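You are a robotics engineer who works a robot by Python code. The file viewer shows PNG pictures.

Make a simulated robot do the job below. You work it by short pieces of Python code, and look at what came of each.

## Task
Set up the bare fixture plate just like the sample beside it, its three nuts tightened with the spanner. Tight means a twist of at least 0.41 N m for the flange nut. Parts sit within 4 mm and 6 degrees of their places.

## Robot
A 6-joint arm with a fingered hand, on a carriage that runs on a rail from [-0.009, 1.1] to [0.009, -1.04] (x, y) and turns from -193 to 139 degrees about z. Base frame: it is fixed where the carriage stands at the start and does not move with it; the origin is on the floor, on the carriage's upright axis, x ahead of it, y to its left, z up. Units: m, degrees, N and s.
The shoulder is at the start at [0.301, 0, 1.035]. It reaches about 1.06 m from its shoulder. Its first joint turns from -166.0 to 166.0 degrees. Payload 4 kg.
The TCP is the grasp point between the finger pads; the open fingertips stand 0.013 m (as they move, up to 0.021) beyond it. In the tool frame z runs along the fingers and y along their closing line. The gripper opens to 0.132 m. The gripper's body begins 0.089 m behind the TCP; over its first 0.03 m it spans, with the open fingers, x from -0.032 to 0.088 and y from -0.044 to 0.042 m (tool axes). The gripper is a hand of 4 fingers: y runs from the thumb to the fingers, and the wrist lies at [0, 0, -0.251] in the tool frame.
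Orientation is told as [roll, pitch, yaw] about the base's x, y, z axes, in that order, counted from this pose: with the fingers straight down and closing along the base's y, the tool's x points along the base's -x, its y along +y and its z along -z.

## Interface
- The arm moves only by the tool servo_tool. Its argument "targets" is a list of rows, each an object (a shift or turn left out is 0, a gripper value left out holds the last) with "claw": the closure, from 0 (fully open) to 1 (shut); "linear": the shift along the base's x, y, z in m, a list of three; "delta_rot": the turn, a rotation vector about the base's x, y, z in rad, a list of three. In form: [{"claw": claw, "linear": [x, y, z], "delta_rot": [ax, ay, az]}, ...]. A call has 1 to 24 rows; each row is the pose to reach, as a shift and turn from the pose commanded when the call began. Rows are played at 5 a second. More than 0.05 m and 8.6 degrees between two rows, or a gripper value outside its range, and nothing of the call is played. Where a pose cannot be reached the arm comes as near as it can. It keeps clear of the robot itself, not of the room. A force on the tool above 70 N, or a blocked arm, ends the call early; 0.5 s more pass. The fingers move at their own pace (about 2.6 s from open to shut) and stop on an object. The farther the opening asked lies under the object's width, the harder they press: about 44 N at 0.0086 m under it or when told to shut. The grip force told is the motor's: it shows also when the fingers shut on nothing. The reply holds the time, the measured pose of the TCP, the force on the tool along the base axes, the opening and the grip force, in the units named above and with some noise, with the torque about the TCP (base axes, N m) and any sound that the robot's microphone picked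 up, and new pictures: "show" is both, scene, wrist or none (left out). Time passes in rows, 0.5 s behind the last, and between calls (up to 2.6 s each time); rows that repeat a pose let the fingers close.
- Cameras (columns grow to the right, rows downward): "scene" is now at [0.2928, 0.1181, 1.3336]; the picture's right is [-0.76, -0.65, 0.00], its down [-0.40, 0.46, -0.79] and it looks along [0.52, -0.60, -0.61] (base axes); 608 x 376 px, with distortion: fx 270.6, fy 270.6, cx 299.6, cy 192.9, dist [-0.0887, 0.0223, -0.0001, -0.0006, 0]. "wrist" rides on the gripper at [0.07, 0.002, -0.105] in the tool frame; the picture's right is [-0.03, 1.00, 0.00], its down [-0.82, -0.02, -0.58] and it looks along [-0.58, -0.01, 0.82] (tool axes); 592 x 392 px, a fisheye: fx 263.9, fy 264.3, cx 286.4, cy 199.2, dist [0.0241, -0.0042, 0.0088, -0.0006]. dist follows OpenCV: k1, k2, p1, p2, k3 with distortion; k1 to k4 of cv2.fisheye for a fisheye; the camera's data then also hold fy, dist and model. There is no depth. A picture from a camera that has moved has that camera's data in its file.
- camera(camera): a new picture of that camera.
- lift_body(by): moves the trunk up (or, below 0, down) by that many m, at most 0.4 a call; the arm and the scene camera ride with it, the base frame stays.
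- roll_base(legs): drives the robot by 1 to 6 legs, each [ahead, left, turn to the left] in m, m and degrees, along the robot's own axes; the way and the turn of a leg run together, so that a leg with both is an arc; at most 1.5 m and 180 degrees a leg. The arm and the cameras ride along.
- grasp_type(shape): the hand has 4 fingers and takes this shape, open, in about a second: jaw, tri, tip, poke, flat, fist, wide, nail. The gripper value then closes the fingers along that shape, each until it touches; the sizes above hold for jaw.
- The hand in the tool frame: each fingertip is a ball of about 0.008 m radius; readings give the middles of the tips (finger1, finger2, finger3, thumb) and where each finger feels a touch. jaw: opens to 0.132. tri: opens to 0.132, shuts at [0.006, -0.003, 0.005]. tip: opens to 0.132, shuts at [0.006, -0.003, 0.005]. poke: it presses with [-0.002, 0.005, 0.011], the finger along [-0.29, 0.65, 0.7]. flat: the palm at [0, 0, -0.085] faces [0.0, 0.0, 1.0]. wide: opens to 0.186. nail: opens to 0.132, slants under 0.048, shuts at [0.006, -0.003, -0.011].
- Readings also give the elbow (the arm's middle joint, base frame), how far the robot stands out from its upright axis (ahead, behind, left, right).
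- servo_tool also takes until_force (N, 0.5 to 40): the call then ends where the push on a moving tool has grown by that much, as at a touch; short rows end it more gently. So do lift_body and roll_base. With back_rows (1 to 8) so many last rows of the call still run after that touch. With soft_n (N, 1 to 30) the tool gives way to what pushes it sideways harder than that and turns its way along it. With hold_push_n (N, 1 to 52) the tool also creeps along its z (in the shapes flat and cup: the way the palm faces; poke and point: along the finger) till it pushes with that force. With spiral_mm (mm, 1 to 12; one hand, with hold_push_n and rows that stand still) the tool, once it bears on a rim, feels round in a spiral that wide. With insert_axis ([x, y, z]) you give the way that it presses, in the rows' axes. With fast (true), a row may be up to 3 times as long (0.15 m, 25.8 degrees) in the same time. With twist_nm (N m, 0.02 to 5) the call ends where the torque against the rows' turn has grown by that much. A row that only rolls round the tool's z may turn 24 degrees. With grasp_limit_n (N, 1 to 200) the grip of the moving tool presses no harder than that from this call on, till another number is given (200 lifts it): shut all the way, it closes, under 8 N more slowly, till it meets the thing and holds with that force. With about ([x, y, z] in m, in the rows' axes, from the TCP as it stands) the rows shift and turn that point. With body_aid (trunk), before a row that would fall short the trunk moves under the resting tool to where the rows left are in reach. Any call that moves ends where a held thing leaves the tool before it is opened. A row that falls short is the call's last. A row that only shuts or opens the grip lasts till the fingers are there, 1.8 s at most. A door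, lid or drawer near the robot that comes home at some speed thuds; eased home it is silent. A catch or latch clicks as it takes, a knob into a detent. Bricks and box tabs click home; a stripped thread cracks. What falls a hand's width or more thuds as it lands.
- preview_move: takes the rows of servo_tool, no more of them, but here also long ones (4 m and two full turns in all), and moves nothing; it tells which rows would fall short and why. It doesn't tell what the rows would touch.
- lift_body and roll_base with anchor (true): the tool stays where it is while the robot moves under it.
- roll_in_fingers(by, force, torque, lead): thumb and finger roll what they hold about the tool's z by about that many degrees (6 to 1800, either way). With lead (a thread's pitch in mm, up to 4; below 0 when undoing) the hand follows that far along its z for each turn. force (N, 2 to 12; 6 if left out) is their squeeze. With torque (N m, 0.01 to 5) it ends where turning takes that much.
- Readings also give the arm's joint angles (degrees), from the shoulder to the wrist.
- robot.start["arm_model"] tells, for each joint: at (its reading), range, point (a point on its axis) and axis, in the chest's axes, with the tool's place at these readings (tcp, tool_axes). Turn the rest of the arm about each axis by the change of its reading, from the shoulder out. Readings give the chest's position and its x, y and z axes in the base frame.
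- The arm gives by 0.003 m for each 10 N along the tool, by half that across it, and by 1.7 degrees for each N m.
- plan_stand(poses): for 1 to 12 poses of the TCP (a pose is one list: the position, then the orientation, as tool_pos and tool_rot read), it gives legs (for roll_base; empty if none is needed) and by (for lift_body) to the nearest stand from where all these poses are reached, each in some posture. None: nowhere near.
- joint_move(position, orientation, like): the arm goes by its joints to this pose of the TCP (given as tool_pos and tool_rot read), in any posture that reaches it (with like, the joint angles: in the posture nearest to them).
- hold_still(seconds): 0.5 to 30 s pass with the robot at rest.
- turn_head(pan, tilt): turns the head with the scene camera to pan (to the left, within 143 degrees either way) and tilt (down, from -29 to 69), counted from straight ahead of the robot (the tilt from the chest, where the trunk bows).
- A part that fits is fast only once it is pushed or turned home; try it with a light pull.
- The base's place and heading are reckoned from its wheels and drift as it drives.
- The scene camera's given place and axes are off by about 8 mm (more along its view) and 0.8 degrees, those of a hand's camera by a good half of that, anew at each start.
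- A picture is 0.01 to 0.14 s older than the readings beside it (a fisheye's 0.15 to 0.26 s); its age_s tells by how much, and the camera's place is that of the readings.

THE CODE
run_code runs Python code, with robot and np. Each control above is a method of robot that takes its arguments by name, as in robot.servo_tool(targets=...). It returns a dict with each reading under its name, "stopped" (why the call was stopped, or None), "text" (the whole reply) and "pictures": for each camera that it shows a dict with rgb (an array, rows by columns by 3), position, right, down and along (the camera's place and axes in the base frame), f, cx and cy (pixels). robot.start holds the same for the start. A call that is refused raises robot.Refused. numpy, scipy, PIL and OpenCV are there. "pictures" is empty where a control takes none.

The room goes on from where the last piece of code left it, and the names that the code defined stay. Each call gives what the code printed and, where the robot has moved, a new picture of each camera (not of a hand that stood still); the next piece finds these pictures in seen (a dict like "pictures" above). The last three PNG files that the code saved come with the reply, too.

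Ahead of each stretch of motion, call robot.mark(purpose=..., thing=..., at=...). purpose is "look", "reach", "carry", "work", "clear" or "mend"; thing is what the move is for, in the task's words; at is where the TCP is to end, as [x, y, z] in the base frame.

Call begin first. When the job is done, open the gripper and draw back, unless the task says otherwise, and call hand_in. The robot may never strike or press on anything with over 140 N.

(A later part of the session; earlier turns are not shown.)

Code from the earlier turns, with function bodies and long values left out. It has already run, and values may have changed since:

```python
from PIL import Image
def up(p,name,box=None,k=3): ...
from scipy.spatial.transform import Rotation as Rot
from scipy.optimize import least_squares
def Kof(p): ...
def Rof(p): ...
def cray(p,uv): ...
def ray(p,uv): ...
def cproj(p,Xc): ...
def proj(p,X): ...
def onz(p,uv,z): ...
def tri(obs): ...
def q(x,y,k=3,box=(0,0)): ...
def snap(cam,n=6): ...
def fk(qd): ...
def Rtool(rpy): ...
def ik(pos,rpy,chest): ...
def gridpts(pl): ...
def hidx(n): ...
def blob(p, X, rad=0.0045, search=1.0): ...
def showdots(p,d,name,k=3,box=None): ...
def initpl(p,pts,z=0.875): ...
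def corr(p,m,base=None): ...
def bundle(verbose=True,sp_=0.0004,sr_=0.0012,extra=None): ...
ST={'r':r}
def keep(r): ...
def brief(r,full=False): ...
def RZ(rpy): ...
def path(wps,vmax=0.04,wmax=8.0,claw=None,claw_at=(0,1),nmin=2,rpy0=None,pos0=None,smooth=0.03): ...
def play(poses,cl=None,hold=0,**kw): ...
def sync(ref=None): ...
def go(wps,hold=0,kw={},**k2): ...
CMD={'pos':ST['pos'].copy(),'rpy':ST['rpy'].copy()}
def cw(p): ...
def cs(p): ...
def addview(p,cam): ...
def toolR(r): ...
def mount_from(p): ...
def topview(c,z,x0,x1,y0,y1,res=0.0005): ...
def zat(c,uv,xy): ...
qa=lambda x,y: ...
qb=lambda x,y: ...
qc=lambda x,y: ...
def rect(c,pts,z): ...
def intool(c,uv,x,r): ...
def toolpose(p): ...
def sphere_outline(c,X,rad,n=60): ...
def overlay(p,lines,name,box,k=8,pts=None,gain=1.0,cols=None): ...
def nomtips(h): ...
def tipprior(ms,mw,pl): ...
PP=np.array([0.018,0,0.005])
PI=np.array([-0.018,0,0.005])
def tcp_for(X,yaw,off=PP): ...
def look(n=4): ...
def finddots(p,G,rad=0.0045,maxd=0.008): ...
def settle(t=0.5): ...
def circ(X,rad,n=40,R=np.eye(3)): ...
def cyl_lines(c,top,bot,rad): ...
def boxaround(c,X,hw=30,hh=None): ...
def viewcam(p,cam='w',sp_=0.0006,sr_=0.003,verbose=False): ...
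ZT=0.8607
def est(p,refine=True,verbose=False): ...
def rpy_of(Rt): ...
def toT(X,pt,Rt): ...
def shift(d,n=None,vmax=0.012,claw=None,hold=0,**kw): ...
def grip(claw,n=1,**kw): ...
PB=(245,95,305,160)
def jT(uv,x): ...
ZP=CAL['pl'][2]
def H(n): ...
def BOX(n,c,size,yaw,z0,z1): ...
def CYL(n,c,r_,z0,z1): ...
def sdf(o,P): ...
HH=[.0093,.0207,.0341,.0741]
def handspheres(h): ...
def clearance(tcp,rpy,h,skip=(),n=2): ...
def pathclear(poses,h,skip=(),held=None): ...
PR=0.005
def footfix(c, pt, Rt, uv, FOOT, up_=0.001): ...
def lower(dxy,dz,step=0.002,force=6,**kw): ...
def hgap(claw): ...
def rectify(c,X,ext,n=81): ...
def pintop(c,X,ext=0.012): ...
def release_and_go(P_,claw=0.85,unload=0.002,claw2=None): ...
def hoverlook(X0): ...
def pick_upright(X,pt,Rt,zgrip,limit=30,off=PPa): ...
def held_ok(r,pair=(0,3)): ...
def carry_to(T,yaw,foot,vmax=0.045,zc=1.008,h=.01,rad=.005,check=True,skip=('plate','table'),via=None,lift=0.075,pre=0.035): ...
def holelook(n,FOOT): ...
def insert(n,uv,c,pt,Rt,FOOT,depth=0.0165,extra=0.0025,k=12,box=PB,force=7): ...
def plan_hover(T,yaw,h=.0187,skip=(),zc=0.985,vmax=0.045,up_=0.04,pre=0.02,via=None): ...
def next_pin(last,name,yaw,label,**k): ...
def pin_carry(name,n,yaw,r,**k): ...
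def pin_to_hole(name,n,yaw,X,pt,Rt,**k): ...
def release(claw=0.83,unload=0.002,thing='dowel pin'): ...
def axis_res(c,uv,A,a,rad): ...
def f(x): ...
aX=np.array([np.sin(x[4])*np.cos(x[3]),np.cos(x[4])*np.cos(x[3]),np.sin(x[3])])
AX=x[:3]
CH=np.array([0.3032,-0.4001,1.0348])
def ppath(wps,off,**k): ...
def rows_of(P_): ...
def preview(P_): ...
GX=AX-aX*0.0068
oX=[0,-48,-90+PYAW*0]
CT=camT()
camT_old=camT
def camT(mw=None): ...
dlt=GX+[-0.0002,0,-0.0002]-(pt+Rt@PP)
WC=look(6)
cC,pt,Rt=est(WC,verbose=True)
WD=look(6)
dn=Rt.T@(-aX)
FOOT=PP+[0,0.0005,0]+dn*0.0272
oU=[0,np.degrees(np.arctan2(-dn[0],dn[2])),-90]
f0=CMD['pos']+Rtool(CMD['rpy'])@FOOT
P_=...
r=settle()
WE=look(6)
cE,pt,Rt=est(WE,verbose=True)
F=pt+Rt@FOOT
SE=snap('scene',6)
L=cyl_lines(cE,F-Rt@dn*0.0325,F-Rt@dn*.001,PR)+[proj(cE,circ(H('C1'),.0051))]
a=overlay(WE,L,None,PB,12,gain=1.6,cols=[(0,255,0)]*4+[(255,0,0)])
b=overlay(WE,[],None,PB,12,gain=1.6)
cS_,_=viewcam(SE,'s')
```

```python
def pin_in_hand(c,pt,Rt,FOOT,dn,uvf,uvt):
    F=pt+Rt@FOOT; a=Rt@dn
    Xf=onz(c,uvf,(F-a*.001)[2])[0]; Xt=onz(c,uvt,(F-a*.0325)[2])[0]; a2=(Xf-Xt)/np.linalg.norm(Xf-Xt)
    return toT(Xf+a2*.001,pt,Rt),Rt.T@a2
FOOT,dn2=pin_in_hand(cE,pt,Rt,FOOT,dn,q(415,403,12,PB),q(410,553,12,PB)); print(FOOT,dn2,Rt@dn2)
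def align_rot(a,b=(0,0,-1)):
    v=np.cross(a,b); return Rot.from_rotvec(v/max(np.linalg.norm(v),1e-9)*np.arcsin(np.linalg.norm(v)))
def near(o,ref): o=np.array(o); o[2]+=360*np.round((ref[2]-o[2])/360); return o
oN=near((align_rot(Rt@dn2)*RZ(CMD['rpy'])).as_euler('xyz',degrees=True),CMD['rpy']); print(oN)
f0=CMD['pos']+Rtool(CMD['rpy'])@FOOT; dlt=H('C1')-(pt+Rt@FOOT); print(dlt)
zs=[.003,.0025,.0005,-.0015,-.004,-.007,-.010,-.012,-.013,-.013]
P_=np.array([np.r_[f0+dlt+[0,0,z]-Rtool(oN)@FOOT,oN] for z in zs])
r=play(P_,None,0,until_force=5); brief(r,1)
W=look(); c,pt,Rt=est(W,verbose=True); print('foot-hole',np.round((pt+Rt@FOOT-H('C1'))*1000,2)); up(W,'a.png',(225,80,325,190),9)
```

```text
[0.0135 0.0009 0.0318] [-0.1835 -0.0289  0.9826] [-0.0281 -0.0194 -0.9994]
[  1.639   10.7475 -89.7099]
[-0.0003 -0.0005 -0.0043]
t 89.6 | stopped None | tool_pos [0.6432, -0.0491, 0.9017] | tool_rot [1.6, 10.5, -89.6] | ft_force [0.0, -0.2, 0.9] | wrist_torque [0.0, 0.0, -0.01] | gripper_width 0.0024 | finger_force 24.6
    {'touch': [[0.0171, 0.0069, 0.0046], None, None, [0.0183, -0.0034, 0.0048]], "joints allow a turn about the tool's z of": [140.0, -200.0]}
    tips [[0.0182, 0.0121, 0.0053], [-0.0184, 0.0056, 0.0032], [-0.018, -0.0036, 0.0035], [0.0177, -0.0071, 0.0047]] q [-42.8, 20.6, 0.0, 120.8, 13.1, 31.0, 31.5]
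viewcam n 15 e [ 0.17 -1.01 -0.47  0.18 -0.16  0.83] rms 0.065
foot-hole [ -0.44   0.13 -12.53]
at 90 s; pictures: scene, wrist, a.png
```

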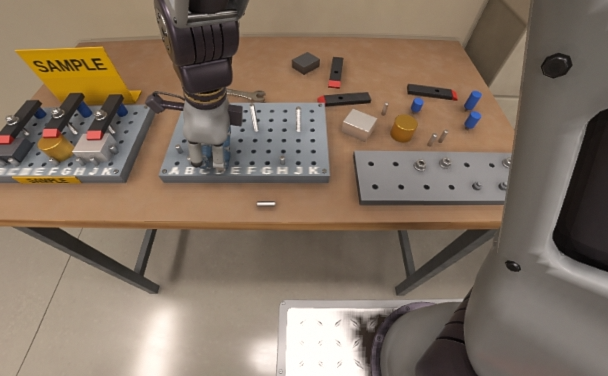

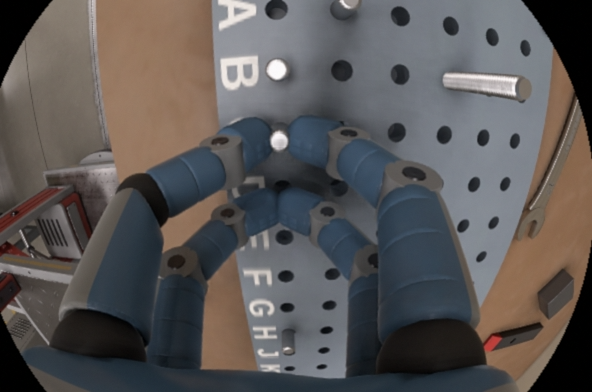

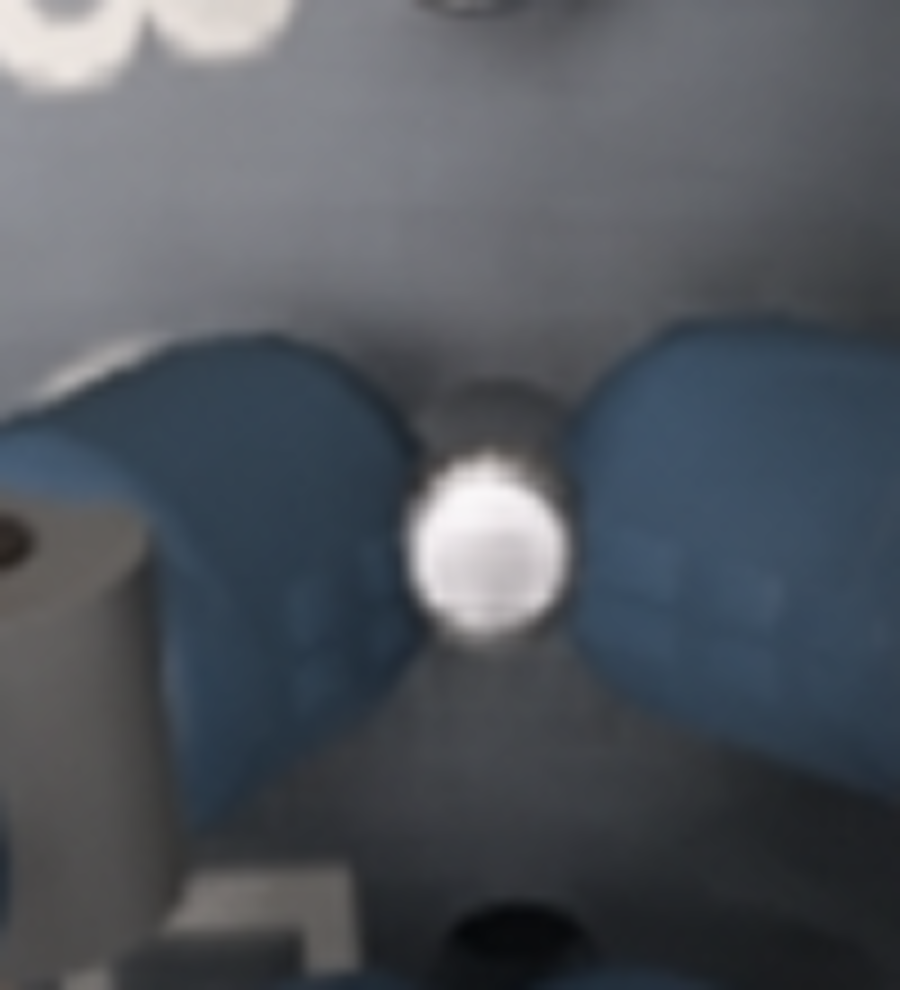

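```python
r=release(unload=0.001); r=settle(); brief(r)
W=look(); c,pt,Rt=est(W,verbose=True)
L=cyl_lines(c,H('C1')+[0,0,.0155],H('C1'),.005)+cyl_lines(c,H('B1')+[0,0,.0155],H('B1'),.005)
overlay(W,L,'a.png',(240,50,320,165),9,gain=1.3)
```

```text
still touching 0.0225 0.0 [None, None, [-0.023, -0.0158, 0.0142], None]
still touching 0.0224 0.0 [None, None, [-0.0227, -0.0167, 0.0143], None]
still touching 0.0222 0.1 [None, None, [-0.0236, -0.0186, 0.0141], None]
released t 93.0 0.0222 0.0 [None, None, [-0.0222, -0.0179, 0.0139], None] [[0.0171, 0.02, 0.0051], [-0.0183, 0.0188, 0.0052], [-0.0175, -0.0192, 0.0054], [0.0185, -0.0185, 0.005]]
t 93.5 | stopped None | tool_pos [0.6435, -0.0486, 0.9033] | tool_rot [1.6, 10.3, -89.5] | ft_force [2.3, -0.5, 3.6] | wrist_torque [-0.1, 0.07, 0.04] | gripper_width 0.0222 | finger_force 0.1
    {'mean force': [1.1, -0.07, 4.08], 'touch': [None, None, [-0.0234, -0.0182, 0.0148], None]}
viewcam n 14 e [-0.41 -0.19 -0.26  1.77 -0.06 -0.31] rms 0.068
at 94 s; pictures: scene, wrist, a.png
```

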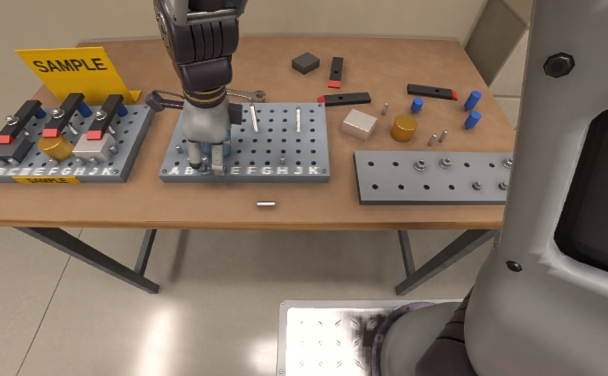

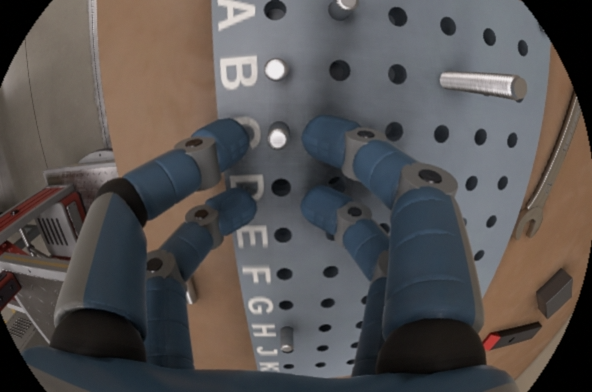

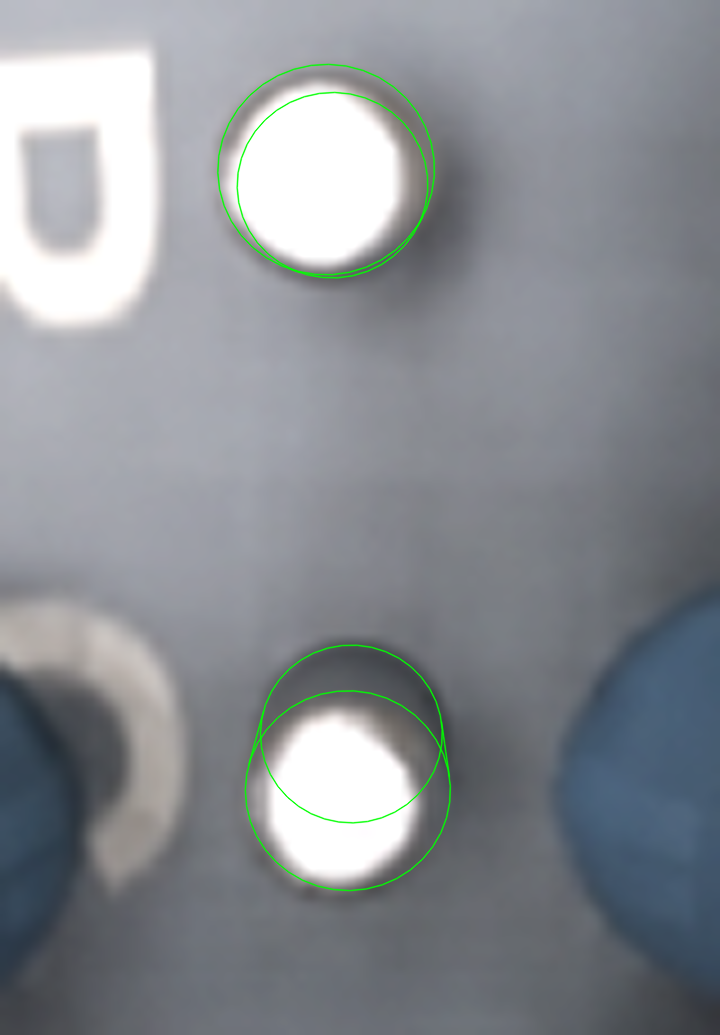

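```python
CYL('pinC1',H('C1'),.005,ZP,ZP+.018)
L1=np.array([0.5667,-0.152,ZT+.005]); gp=L1+[0,0.0105,0]
T=tcp_for(gp+[0,0,0.07],-90,PI)
robot.mark(purpose='mend',thing='dowel pin lying in front of the plate',at=list(tcp_for(gp,-90,PI)))
P_,cl=path([(CMD['pos']+[0,0,0.034],[1,8,-90]),(T+[0.015,0.015,0.012],[0,1,-90]),(T,-90)],vmax=0.03,smooth=0.015); print(len(P_),pathclear(P_,.0187,('plate','table','pinC1')),clearance(T,-90,.074))
r=play(P_); r=keep(robot.grasp_type(shape='nail')); brief(r,1)
```

```text
7 [(22.6, 'pinB1'), (22.8, 'pinB1'), (23.3, 'pinB1')] [(39.7, 'pinH1'), (43.3, 'plate')]
t 96.2 | stopped None | tool_pos [0.5671, -0.1253, 0.9416] | tool_rot [0.1, 0.0, -89.9] | ft_force [-0.1, -0.2, -0.8] | wrist_torque [-0.02, 0.01, -0.01] | gripper_width 0.1231 | finger_force 0.0
    tips [[0.0182, 0.0714, 0.006], [-0.0177, 0.0727, 0.0062], [-0.0182, -0.0728, 0.0062], [0.0178, -0.0731, 0.0052]] q [-46.8, 8.6, 0.0, 130.0, -0.1, 41.3, 46.7]
at 96 s; pictures: scene, wrist
```

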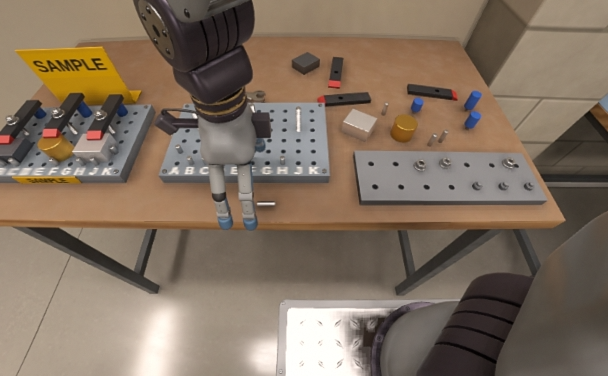

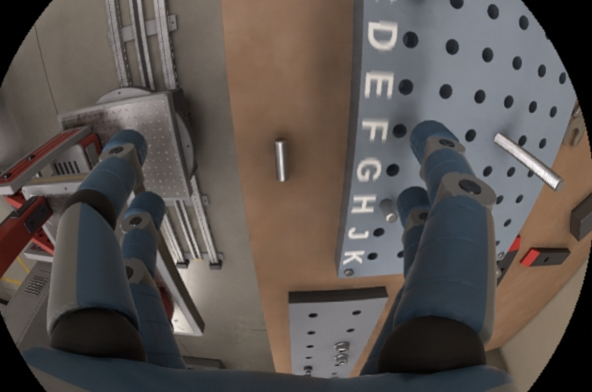

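```python
WL0=look(4)
P_,cl=path([(CMD['pos']+[0,0,-0.018],None)],vmax=0.002,claw=0.85)
r=play(P_,cl,2); r=settle(); brief(r,1)
WL=look(6); cL,pt,Rt=est(WL,verbose=True); SL=snap('scene',6)
overlay(WL,[sphere_outline(CT,X,.008) for X in np.array(r['fingertips'])],'a.png',(150,90,420,280),6,gain=1.3)
up(SL,'b.png',(190,130,300,235),9)
```

```text
t 102.1 | stopped None | tool_pos [0.5656, -0.1224, 0.9226] | tool_rot [0.1, 0.0, -89.9] | ft_force [0.8, -0.5, 0.3] | wrist_torque [0.01, 0.01, 0.02] | gripper_width 0.0188 | finger_force 0.0
    {'mean force': [-0.32, -0.16, -0.09]}
    tips [[0.0193, 0.0178, -0.0107], [-0.0185, 0.0177, -0.0112], [-0.0182, -0.0178, -0.0115], [0.0177, -0.0179, -0.0105]] q [-46.9, 10.6, 0.0, 131.1, -0.1, 38.2, 46.8]
viewcam n 15 e [-0.04  0.11  0.33 -0.04 -1.82 -0.11] rms 0.026
at 102 s; pictures: scene, wrist, a.png, b.png
```

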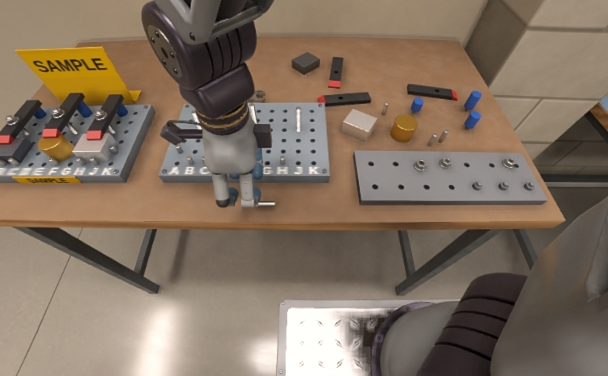

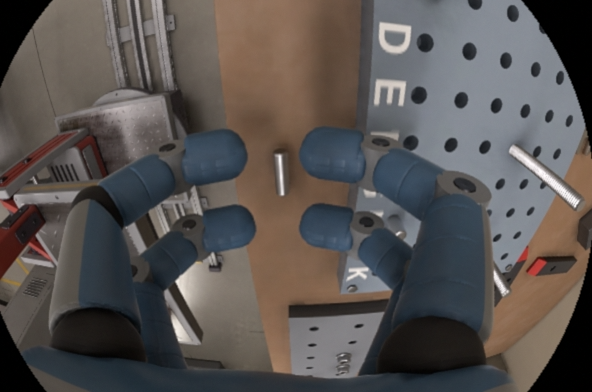

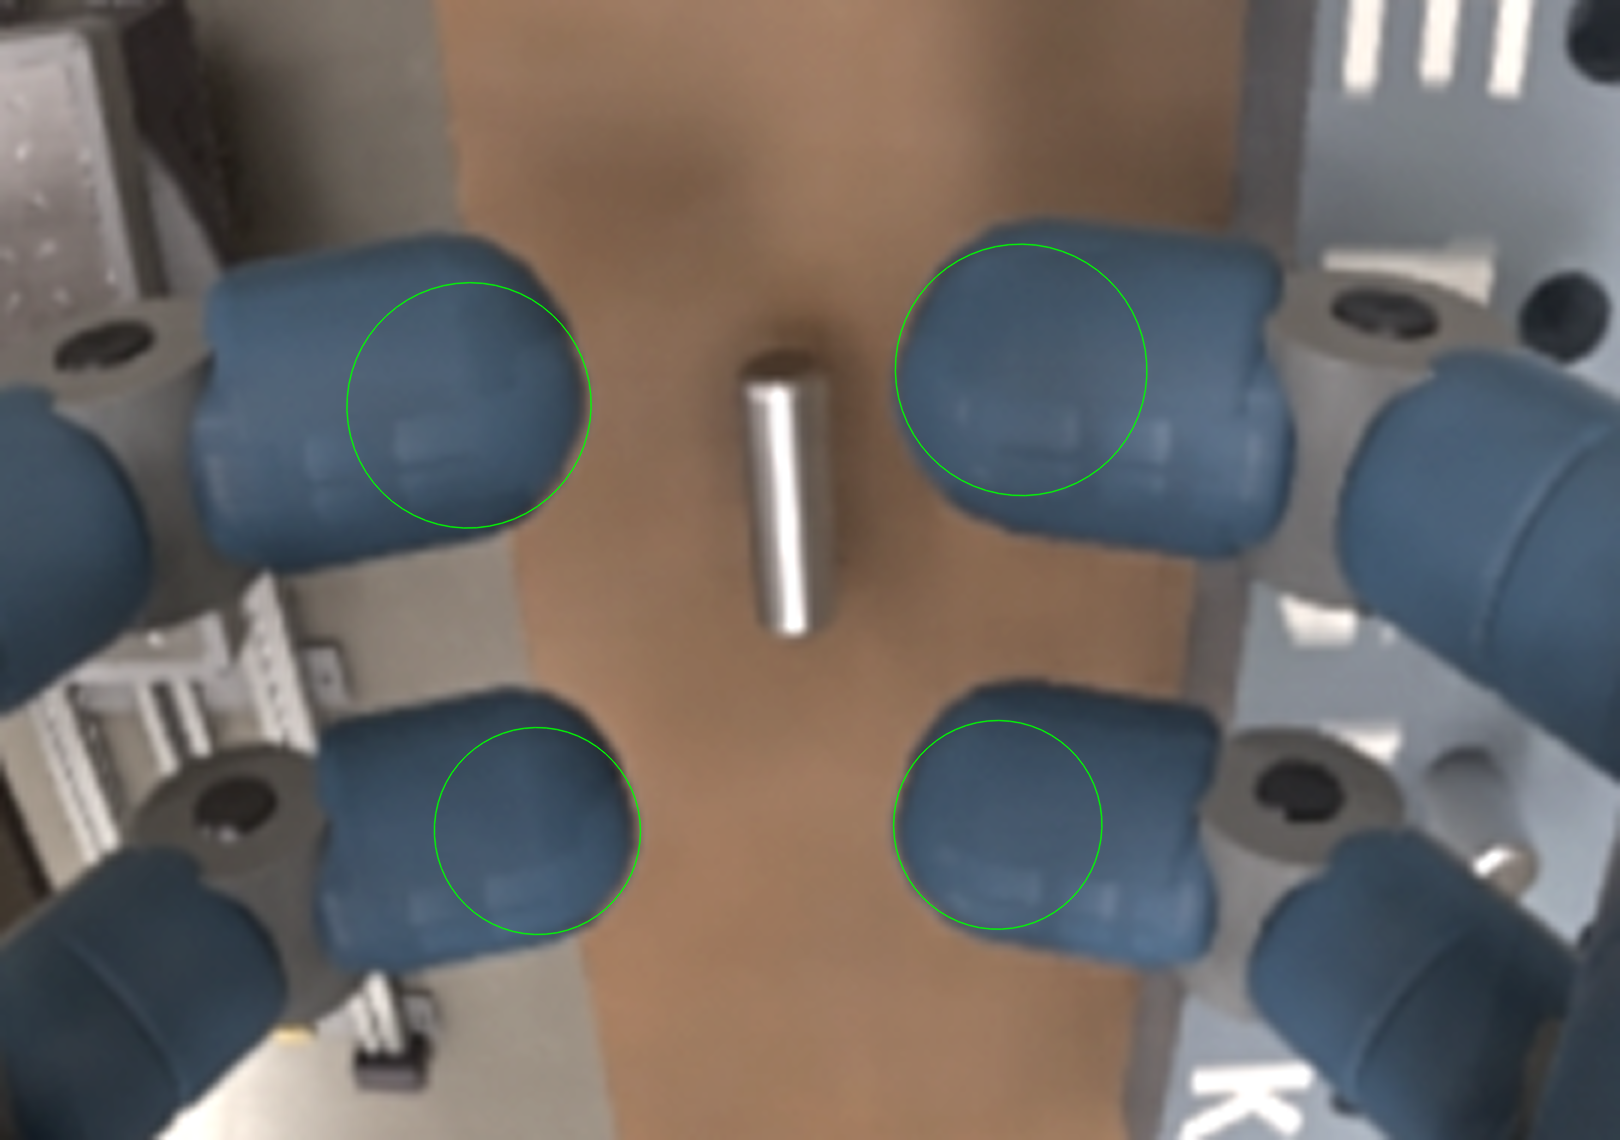

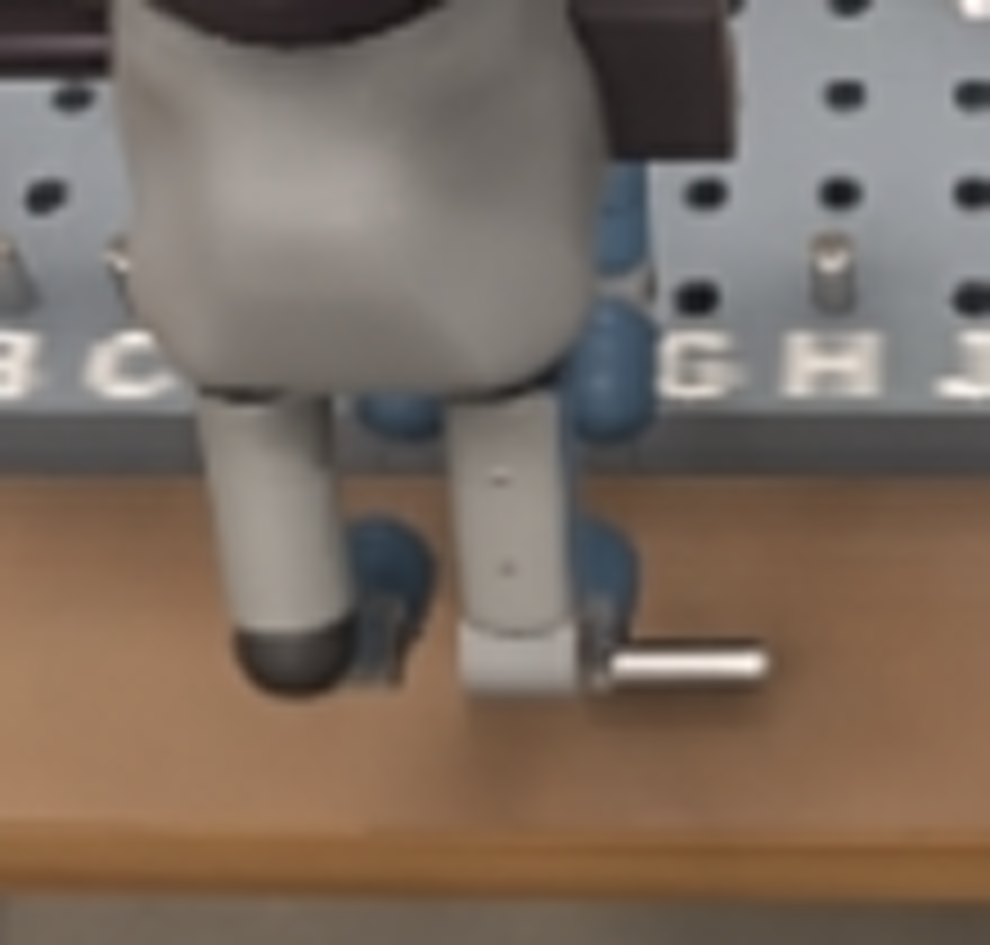

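```python
bL=(150,90,420,280)
print('dip',jT(q(1386,313,6,bL),.027),'dip2',jT(q(1300,791,6,bL),-.009),'pip',jT((465,184),.028),'thumb dip',jT(q(104,346,6,bL),.027),jT(q(236,804,6,bL),-.009))
e1=onz(cL,q(784,366,6,bL),ZT+.005)[0]; e2=onz(cL,q(798,612,6,bL),ZT+.005)[0]; print(e1,e2,np.linalg.norm(e1-e2))
print('plate face x',(H('G1')-[.03,0,0]))
overlay(WL,cyl_lines(cL,e1,e2,.005),'a.png',(255,135,310,210),12,gain=1.3)
cs_,_=viewcam(SL,'s')
def onx(c,uv,x):
    d=ray(c,uv)[0]; return c['position']+d*(x-c['position'][0])/d[0]
for uv in [(735,157),(610,157),(735,5)]:
    for dx in(-0.015,-0.025): print(uv,dx,toT(onx(cs_,q(*uv,9,(190,130)),pt[0]+dx),pt,Rt))
up(SL,'b.png',(150,0,310,215),5)
print(onz(cs_,[(230,222),(300,222)],ZT))
```

```text
dip [ 0.027   0.0377 -0.0195] dip2 [-0.009   0.0377 -0.0194] pip [ 0.028   0.0544 -0.0485] thumb dip [ 0.027  -0.0383 -0.0189] [-0.009  -0.0381 -0.019 ]
[ 0.5662 -0.1347  0.8657] [ 0.5667 -0.1673  0.8657] 0.03255693494404501
plate face x [ 0.6163 -0.1502  0.8845]
(735, 157) -0.015 [-0.0549 -0.015  -0.1141]
(735, 157) -0.025 [-0.0565 -0.025  -0.1252]
(610, 157) -0.015 [-0.037  -0.0149 -0.1139]
(610, 157) -0.025 [-0.0394 -0.0249 -0.1251]
(735, 5) -0.015 [-0.0575 -0.0149 -0.1441]
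(735, 5) -0.025 [-0.059  -0.0249 -0.1539]
[[ 0.5291 -0.0897  0.8607]
 [ 0.5308 -0.2157  0.8607]]
at 102 s; pictures: a.png, b.png
```

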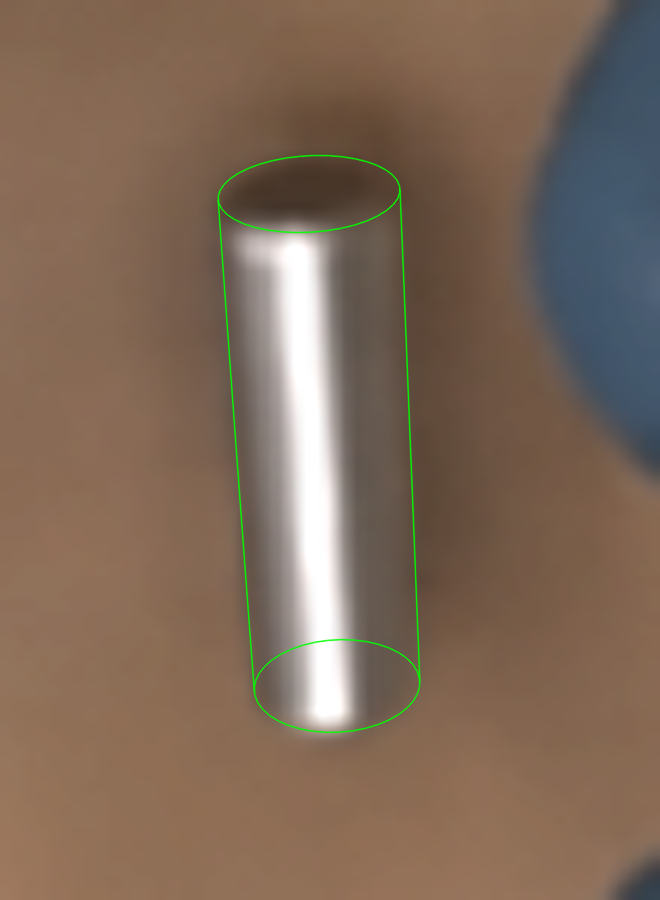

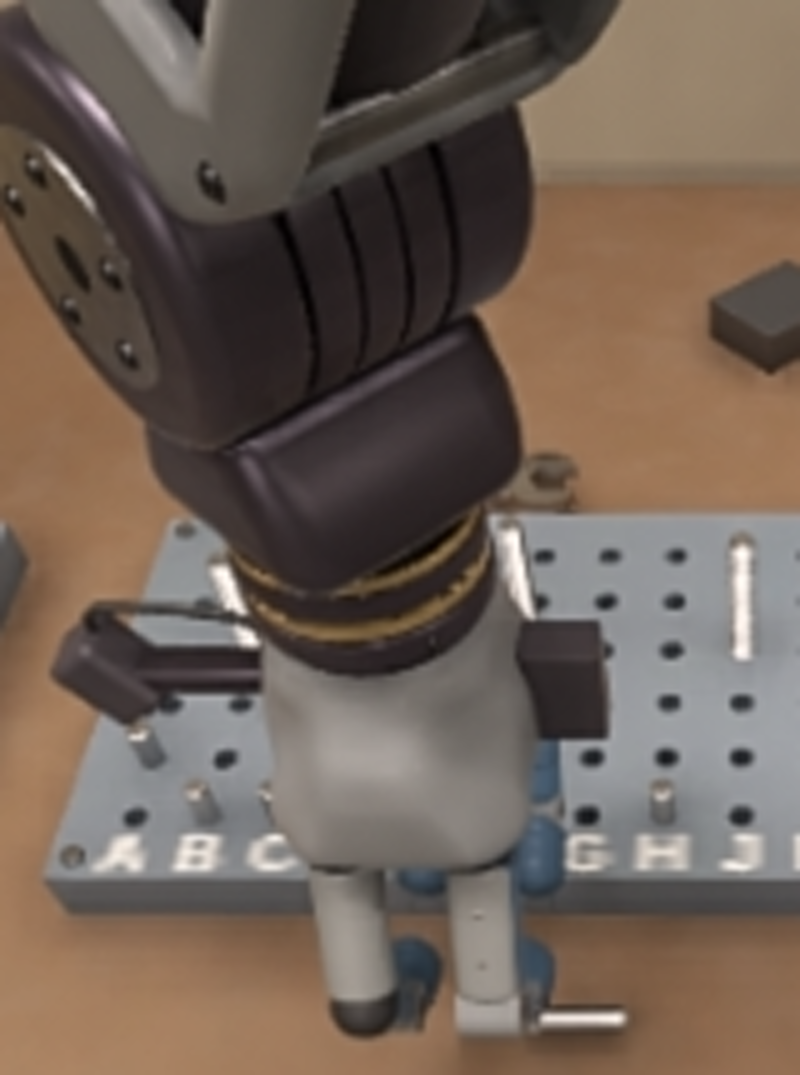

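```python
SHAPE={'s':'nail'}
def handspheres(h):
    if SHAPE['s']=='nail': ch=np.array([[h,-.011,.009],[h+.020,-.0195,.0098],[h+.0366-.25*(.0178-h)*-1,-.0485,.0115],[.033,-.09,.013]])
    else:
        dip=[np.interp(h,HH,[.0256,.0356,.0465,.0681])+.001,np.interp(h,HH,[-.0114,-.0127,-.0145,-.0185])]
        pip=[np.interp(h,HH,[.038,.0459,.0524,.0562])+.001,np.interp(h,HH,[-.0429,-.0446,-.0477,-.0502])]
        ch=np.array([[h,.005,.0095],[*dip,.0105],[*pip,.012],[.033,-.09,.013]])
    S=[]
    for a,b in zip(ch[:-1],ch[1:]):
        for t in np.linspace(0,1,8): 
            y,z,rr=a+(b-a)*t
            for sx in(.018,-.018):
                for sy in(1,-1): S.append([sx,sy*y,z,rr])
    for x in(-.017,.015,.04,.07):
        for y in ((-.025,0,.025) if x<.03 else (0,)): S.append([x,y,-.109,.02])
    for z in(-.12,-.147):
        for y in(-.016,0,.016): S.append([-.052,y,z,.007])
    for z,rr in((-.15,.04),(-.19,.052),(-.23,.055),(-.26,.06)): S.append([0,0,z,rr])
    return np.array(S)
BOX('table',(0.85,-0.1),(0.64,1.26),0,ZT-.03,ZT)
def iktrack(P_,q0=None):
    x=np.array(ST['r']['joint angles'] if q0 is None else q0)[[0,1,3,4,5,6]]; out=[]
    for P in P_:
        Rt=Rtool(P[3:]); d=P[:3]-CH
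        def f(x):
            p,R,_=fk([x[0],x[1],0,x[2],x[3],x[4],x[5]]); return np.r_[(p-d)*1000,Rot.from_matrix(R@Rt.T).as_rotvec()*300]
        x=least_squares(f,x).x; out.append(x)
    return np.round(out,0)
PIn=np.array([-0.018,0,-0.011]); FOOTh=np.array([-0.018-0.0272,0,-0.0065])
gp=np.array([0.5663,-0.1412,ZT+.0095]); oG=[0,0,-89.1]
print('pick',clearance(tcp_for(gp+[-.002,0,0],oG,PIn),oG,.0155,('p1','table'),3))
for az in(-10,-20,-30):
    oH=[0,90,-180+az]; print(az,clearance(tcp_for(H('F1')-[0,0,.007],oH,FOOTh),oH,.018,('p1',),4))
oH=[0,90,-200]; f0=tcp_for(gp,oG,PIn)+Rtool(oG)@FOOTh
P_,_=path([(f0+[0,0,.035],oG),(f0+[0.01,0.01,.065],[0,20,-140]),(H('F1')+[-.02,0,.04],[0,65,-195]),(H('F1')+[0,0,.015],oH),(H('F1')+[0,0,.005],oH)],pos0=f0,rpy0=oG,vmax=.012,wmax=7.5,smooth=.01)
for P in P_: P[:3]-=Rtool(P[3:])@FOOTh
print(len(P_)); print(iktrack(P_)[::2])
print(sorted(clearance(P[:3],P[3:],.012,('p1',),1)[0] for P in P_[3:])[:4])
```

```text
pick [(0.9, 'plate'), (33.5, 'pinH1'), (63.3, 'pinC1')]
-10 [(3.0, 'table'), (8.9, 'plate'), (17.1, 'pinH1'), (26.0, 'pinC1')]
-20 [(3.0, 'table'), (8.6, 'plate'), (15.2, 'pinC1'), (23.9, 'pinH1')]
-30 [(3.0, 'table'), (7.0, 'pinC1'), (8.1, 'plate'), (30.8, 'pinH1')]
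26
[[ -46.   18.  134.    0.   28.   46.]
 [ -46.   15.  133.    0.   31.   46.]
 [ -44.   12.  133.    4.   31.   49.]
 [ -42.   10.  135.    9.   28.   57.]
 [ -41.    7.  137.    9.   22.   69.]
 [ -42.    4.  140.   -1.   15.   91.]
 [ -45.    3.  144.  -54.    9.  157.]
 [ -50.    4.  147. -101.   20.  218.]
 [ -58.    8.  147. -103.   36.  236.]
 [ -65.   15.  144.  -96.   52.  245.]
 [ -70.   24.  140.  -89.   66.  252.]
 [ -72.   35.  137.  -88.   81.  262.]
 [ -73.   44.  133.  -87.   90.  267.]]
[(15.0, 'table'), (18.4, 'table'), (23.0, 'plate'), (28.7, 'plate')]
at 102 s; pictures: none, as the robot has not moved
```

```python
cL,pt,Rt=est(WL); dlt=gp+[-.002,0,0]-(pt+Rt@PIn); print(dlt)
b=CMD['pos']+[dlt[0],dlt[1],0]; o=np.array([0,0,-89.1])+(CMD['rpy']-rpy_of(Rt)); print(o)
P_=np.array([np.r_[b+[0,0,dlt[2]+z],o] for z in(.056,.044,.03,.02,.014,.011)])
r=play(P_,[0.885]*6,0); r=settle(); brief(r,1)
W=look(); c,pt,Rt=est(W,verbose=True); print('I-gp',np.round((pt+Rt@PIn-gp)*1000,2),rpy_of(Rt))
overlay(W,cyl_lines(c,e1,e2,.005),'a.png',(200,120,400,290),6,gain=1.4)
```

```text
[-0.0018  0.     -0.063 ]
[ -0.0534   0.0242 -89.1812]
t 104.0 | stopped None | tool_pos [0.5644, -0.1233, 0.8723] | tool_rot [0.2, 0.1, -89.2] | ft_force [0.4, -0.3, 0.2] | wrist_torque [-0.01, 0.0, -0.01] | gripper_width 0.0148 | finger_force 0.0
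    {'mean force': [0.34, -0.04, -0.31]}
    tips [[0.0182, 0.0156, -0.0107], [-0.0177, 0.0152, -0.0108], [-0.0175, -0.016, -0.0105], [0.0182, -0.0146, -0.0111]] q [-47.1, 16.6, 0.0, 133.6, -0.1, 29.6, 46.3]
viewcam n 12 e [-0.17 -0.09  0.55  0.53  1.37  0.59] rms 0.04
I-gp [-1.48  0.41 11.74] [  0.0958   0.0378 -89.1233]
at 104 s; pictures: scene, wrist, a.png
```

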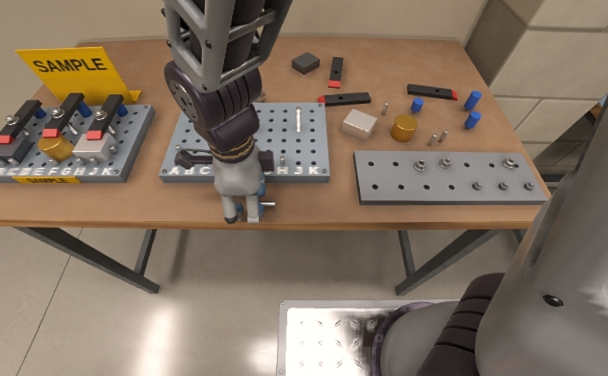

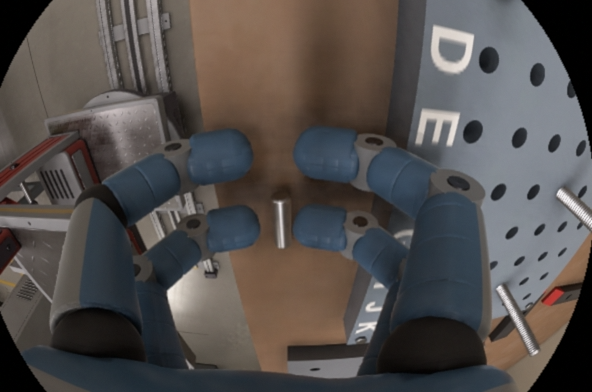

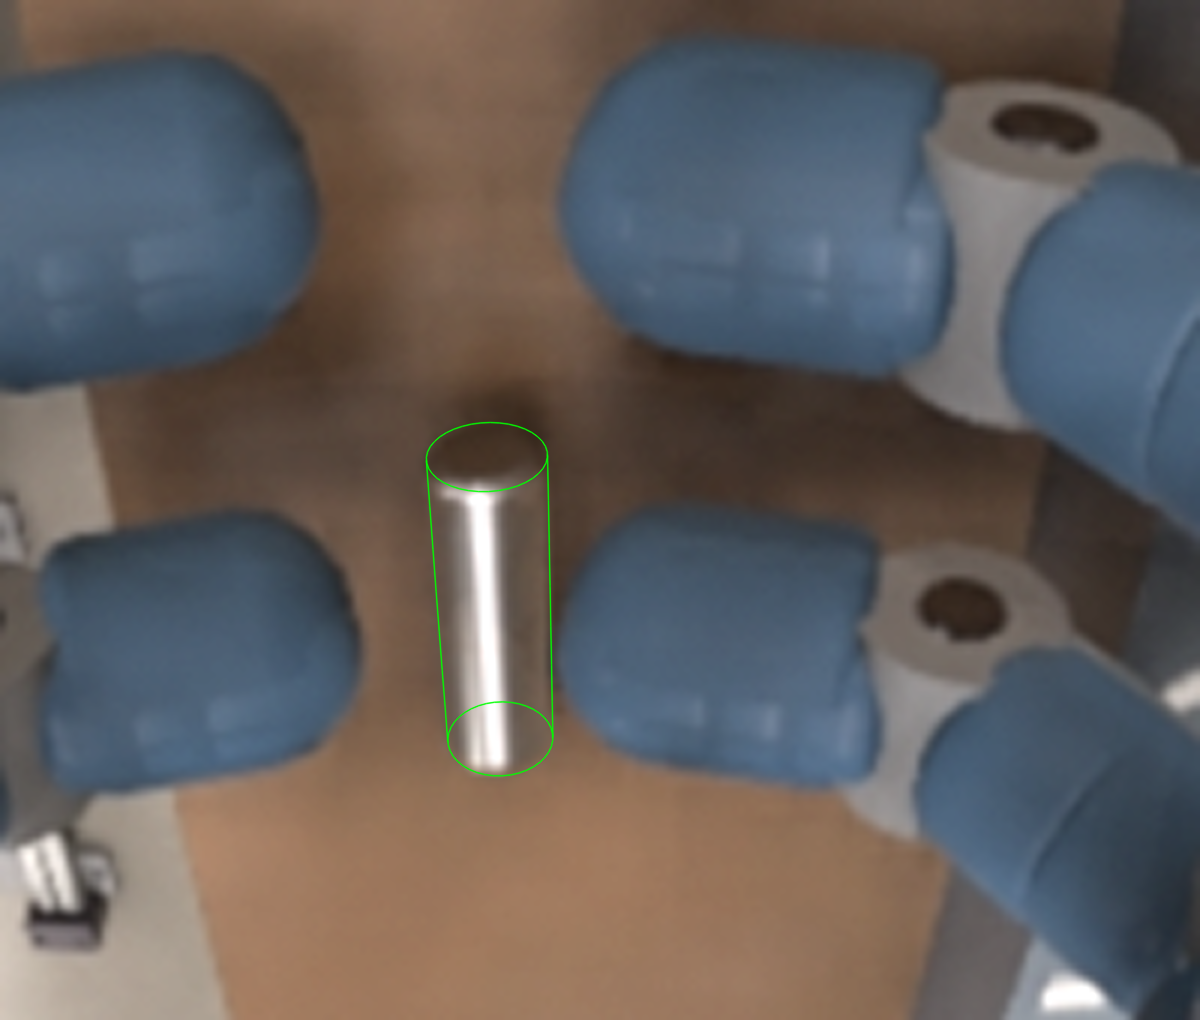

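```python
r=lower([0,-0.0004],-0.015,step=0.0017,force=3); brief(r,1); print(r['stopped'])
r=settle(); brief(r)
W=look(); c,pt,Rt=est(W,verbose=True); print('I-gp',np.round((pt+Rt@PIn-gp)*1000,2),rpy_of(Rt),CMD)
overlay(W,cyl_lines(c,e1,e2,.005),'a.png',(200,120,400,290),6,gain=1.4)
```

```text
t 106.6 | stopped stopped in row 10: the force on the tool changed by as much as was asked; the commanded pose now lies on the row's line, as far along as the tool got | tool_pos [0.5646, -0.1228, 0.859] | tool_rot [0.3, 0.0, -89.2] | ft_force [-0.7, 0.0, -0.2] | wrist_torque [-0.02, -0.04, -0.04] | gripper_width 0.0148 | finger_force 0.0
    {'touch': [None, [-0.0183, 0.0522, -0.0262], None, None], "joints allow a turn about the tool's z of": [120.0, -220.0], 'stopped in row 10': "the force on the tool changed by as much as was asked; the commanded pose now lies on the row's line, as far along as the tool got"}
    tips [[0.0178, 0.0149, -0.0108], [-0.0177, 0.0152, -0.0108], [-0.0175, -0.016, -0.0105], [0.0182, -0.0146, -0.0111]] q [-47.1, 18.1, 0.0, 134.3, -0.3, 27.4, 46.4]
stopped in row 10: the force on the tool changed by as much as was asked; the commanded pose now lies on the row's line, as far along as the tool got
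t 107.1 | stopped None | tool_pos [0.5636, -0.1227, 0.8597] | tool_rot [0.3, 0.0, -89.3] | ft_force [-2.5, -1.2, 1.5] | wrist_torque [0.01, -0.13, -0.06] | gripper_width 0.015 | finger_force 0.2
    {'mean force': [-2.16, 0.11, 0.98], 'touch': [[0.0181, 0.0518, -0.0253], [-0.0173, 0.0519, -0.0253], None, None]}
viewcam n 8 e [-0.15 -0.1   1.82 -0.71 -0.2  -2.73] rms 0.04
I-gp [-1.78 -0.45 -0.87] [  0.215    0.0189 -89.1949] {'pos': array([ 0.5646, -0.1228,  0.859 ]), 'rpy': array([  0.3,   0. , -89.2])}
at 107 s; pictures: scene, wrist, a.png
```

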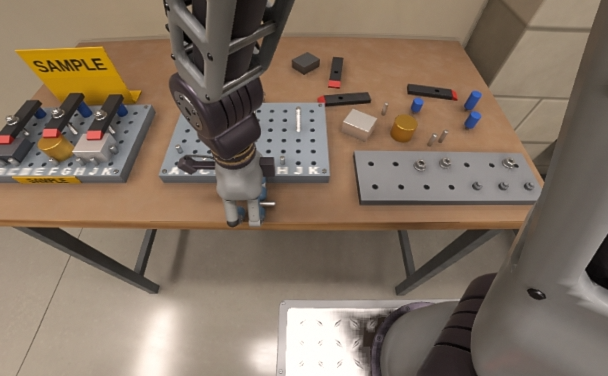

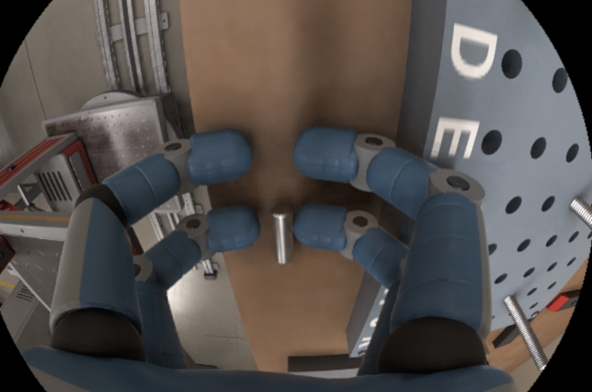

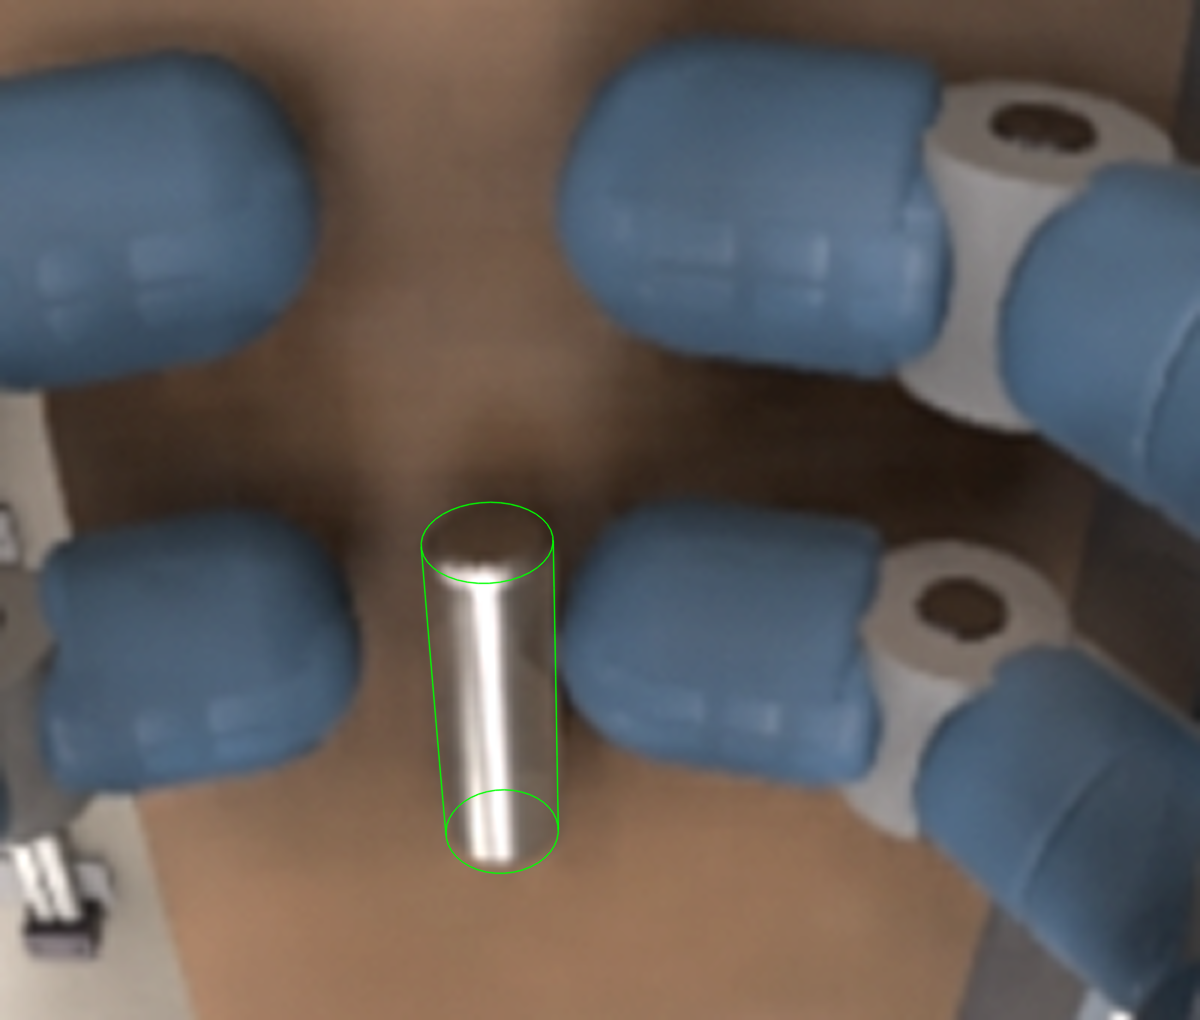

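```python
CMD['rpy']=np.array([0,0,-89.18]); b=np.r_[CMD['pos'],CMD['rpy']]
r=play(np.array([b,b+[.0012,0,0,0,0,0],b+[.0012,0,-.001,0,0,0],b+[.0012,0,-.002,0,0,0],b+[.0012,0,-.003,0,0,0]]),[0.92]*5,1,grasp_limit_n=6); brief(r,1)
W=look(); c,pt,Rt=est(W,verbose=True); print('I-gp',np.round((pt+Rt@PIn-gp)*1000,2),rpy_of(Rt))
overlay(W,cyl_lines(c,e1,e2,.005),'a.png',(200,120,400,290),6,gain=1.4)
```

```text
t 108.7 | stopped None | tool_pos [0.565, -0.1228, 0.8578] | tool_rot [0.7, 0.1, -89.3] | ft_force [-3.9, -0.4, 5.6] | wrist_torque [0.01, -0.37, -0.03] | gripper_width 0.01 | finger_force 0.0
    {'touch': [[0.0176, 0.0506, -0.0267], [-0.0176, 0.0511, -0.0273], None, None], "joints allow a turn about the tool's z of": [120.0, -220.0]}
    tips [[0.0177, 0.0134, -0.0107], [-0.0183, 0.0132, -0.0112], [-0.0177, -0.0133, -0.0112], [0.0179, -0.0126, -0.0109]] q [-47.2, 18.4, 0.0, 134.2, -0.8, 26.9, 47.1]
viewcam n 12 e [-1.79 -0.97  0.02 -0.29 -1.14 -0.43] rms 0.034
I-gp [-0.65  0.18 -1.97] [  0.5147   0.0509 -89.1759]
at 109 s; pictures: scene, wrist, a.png
```

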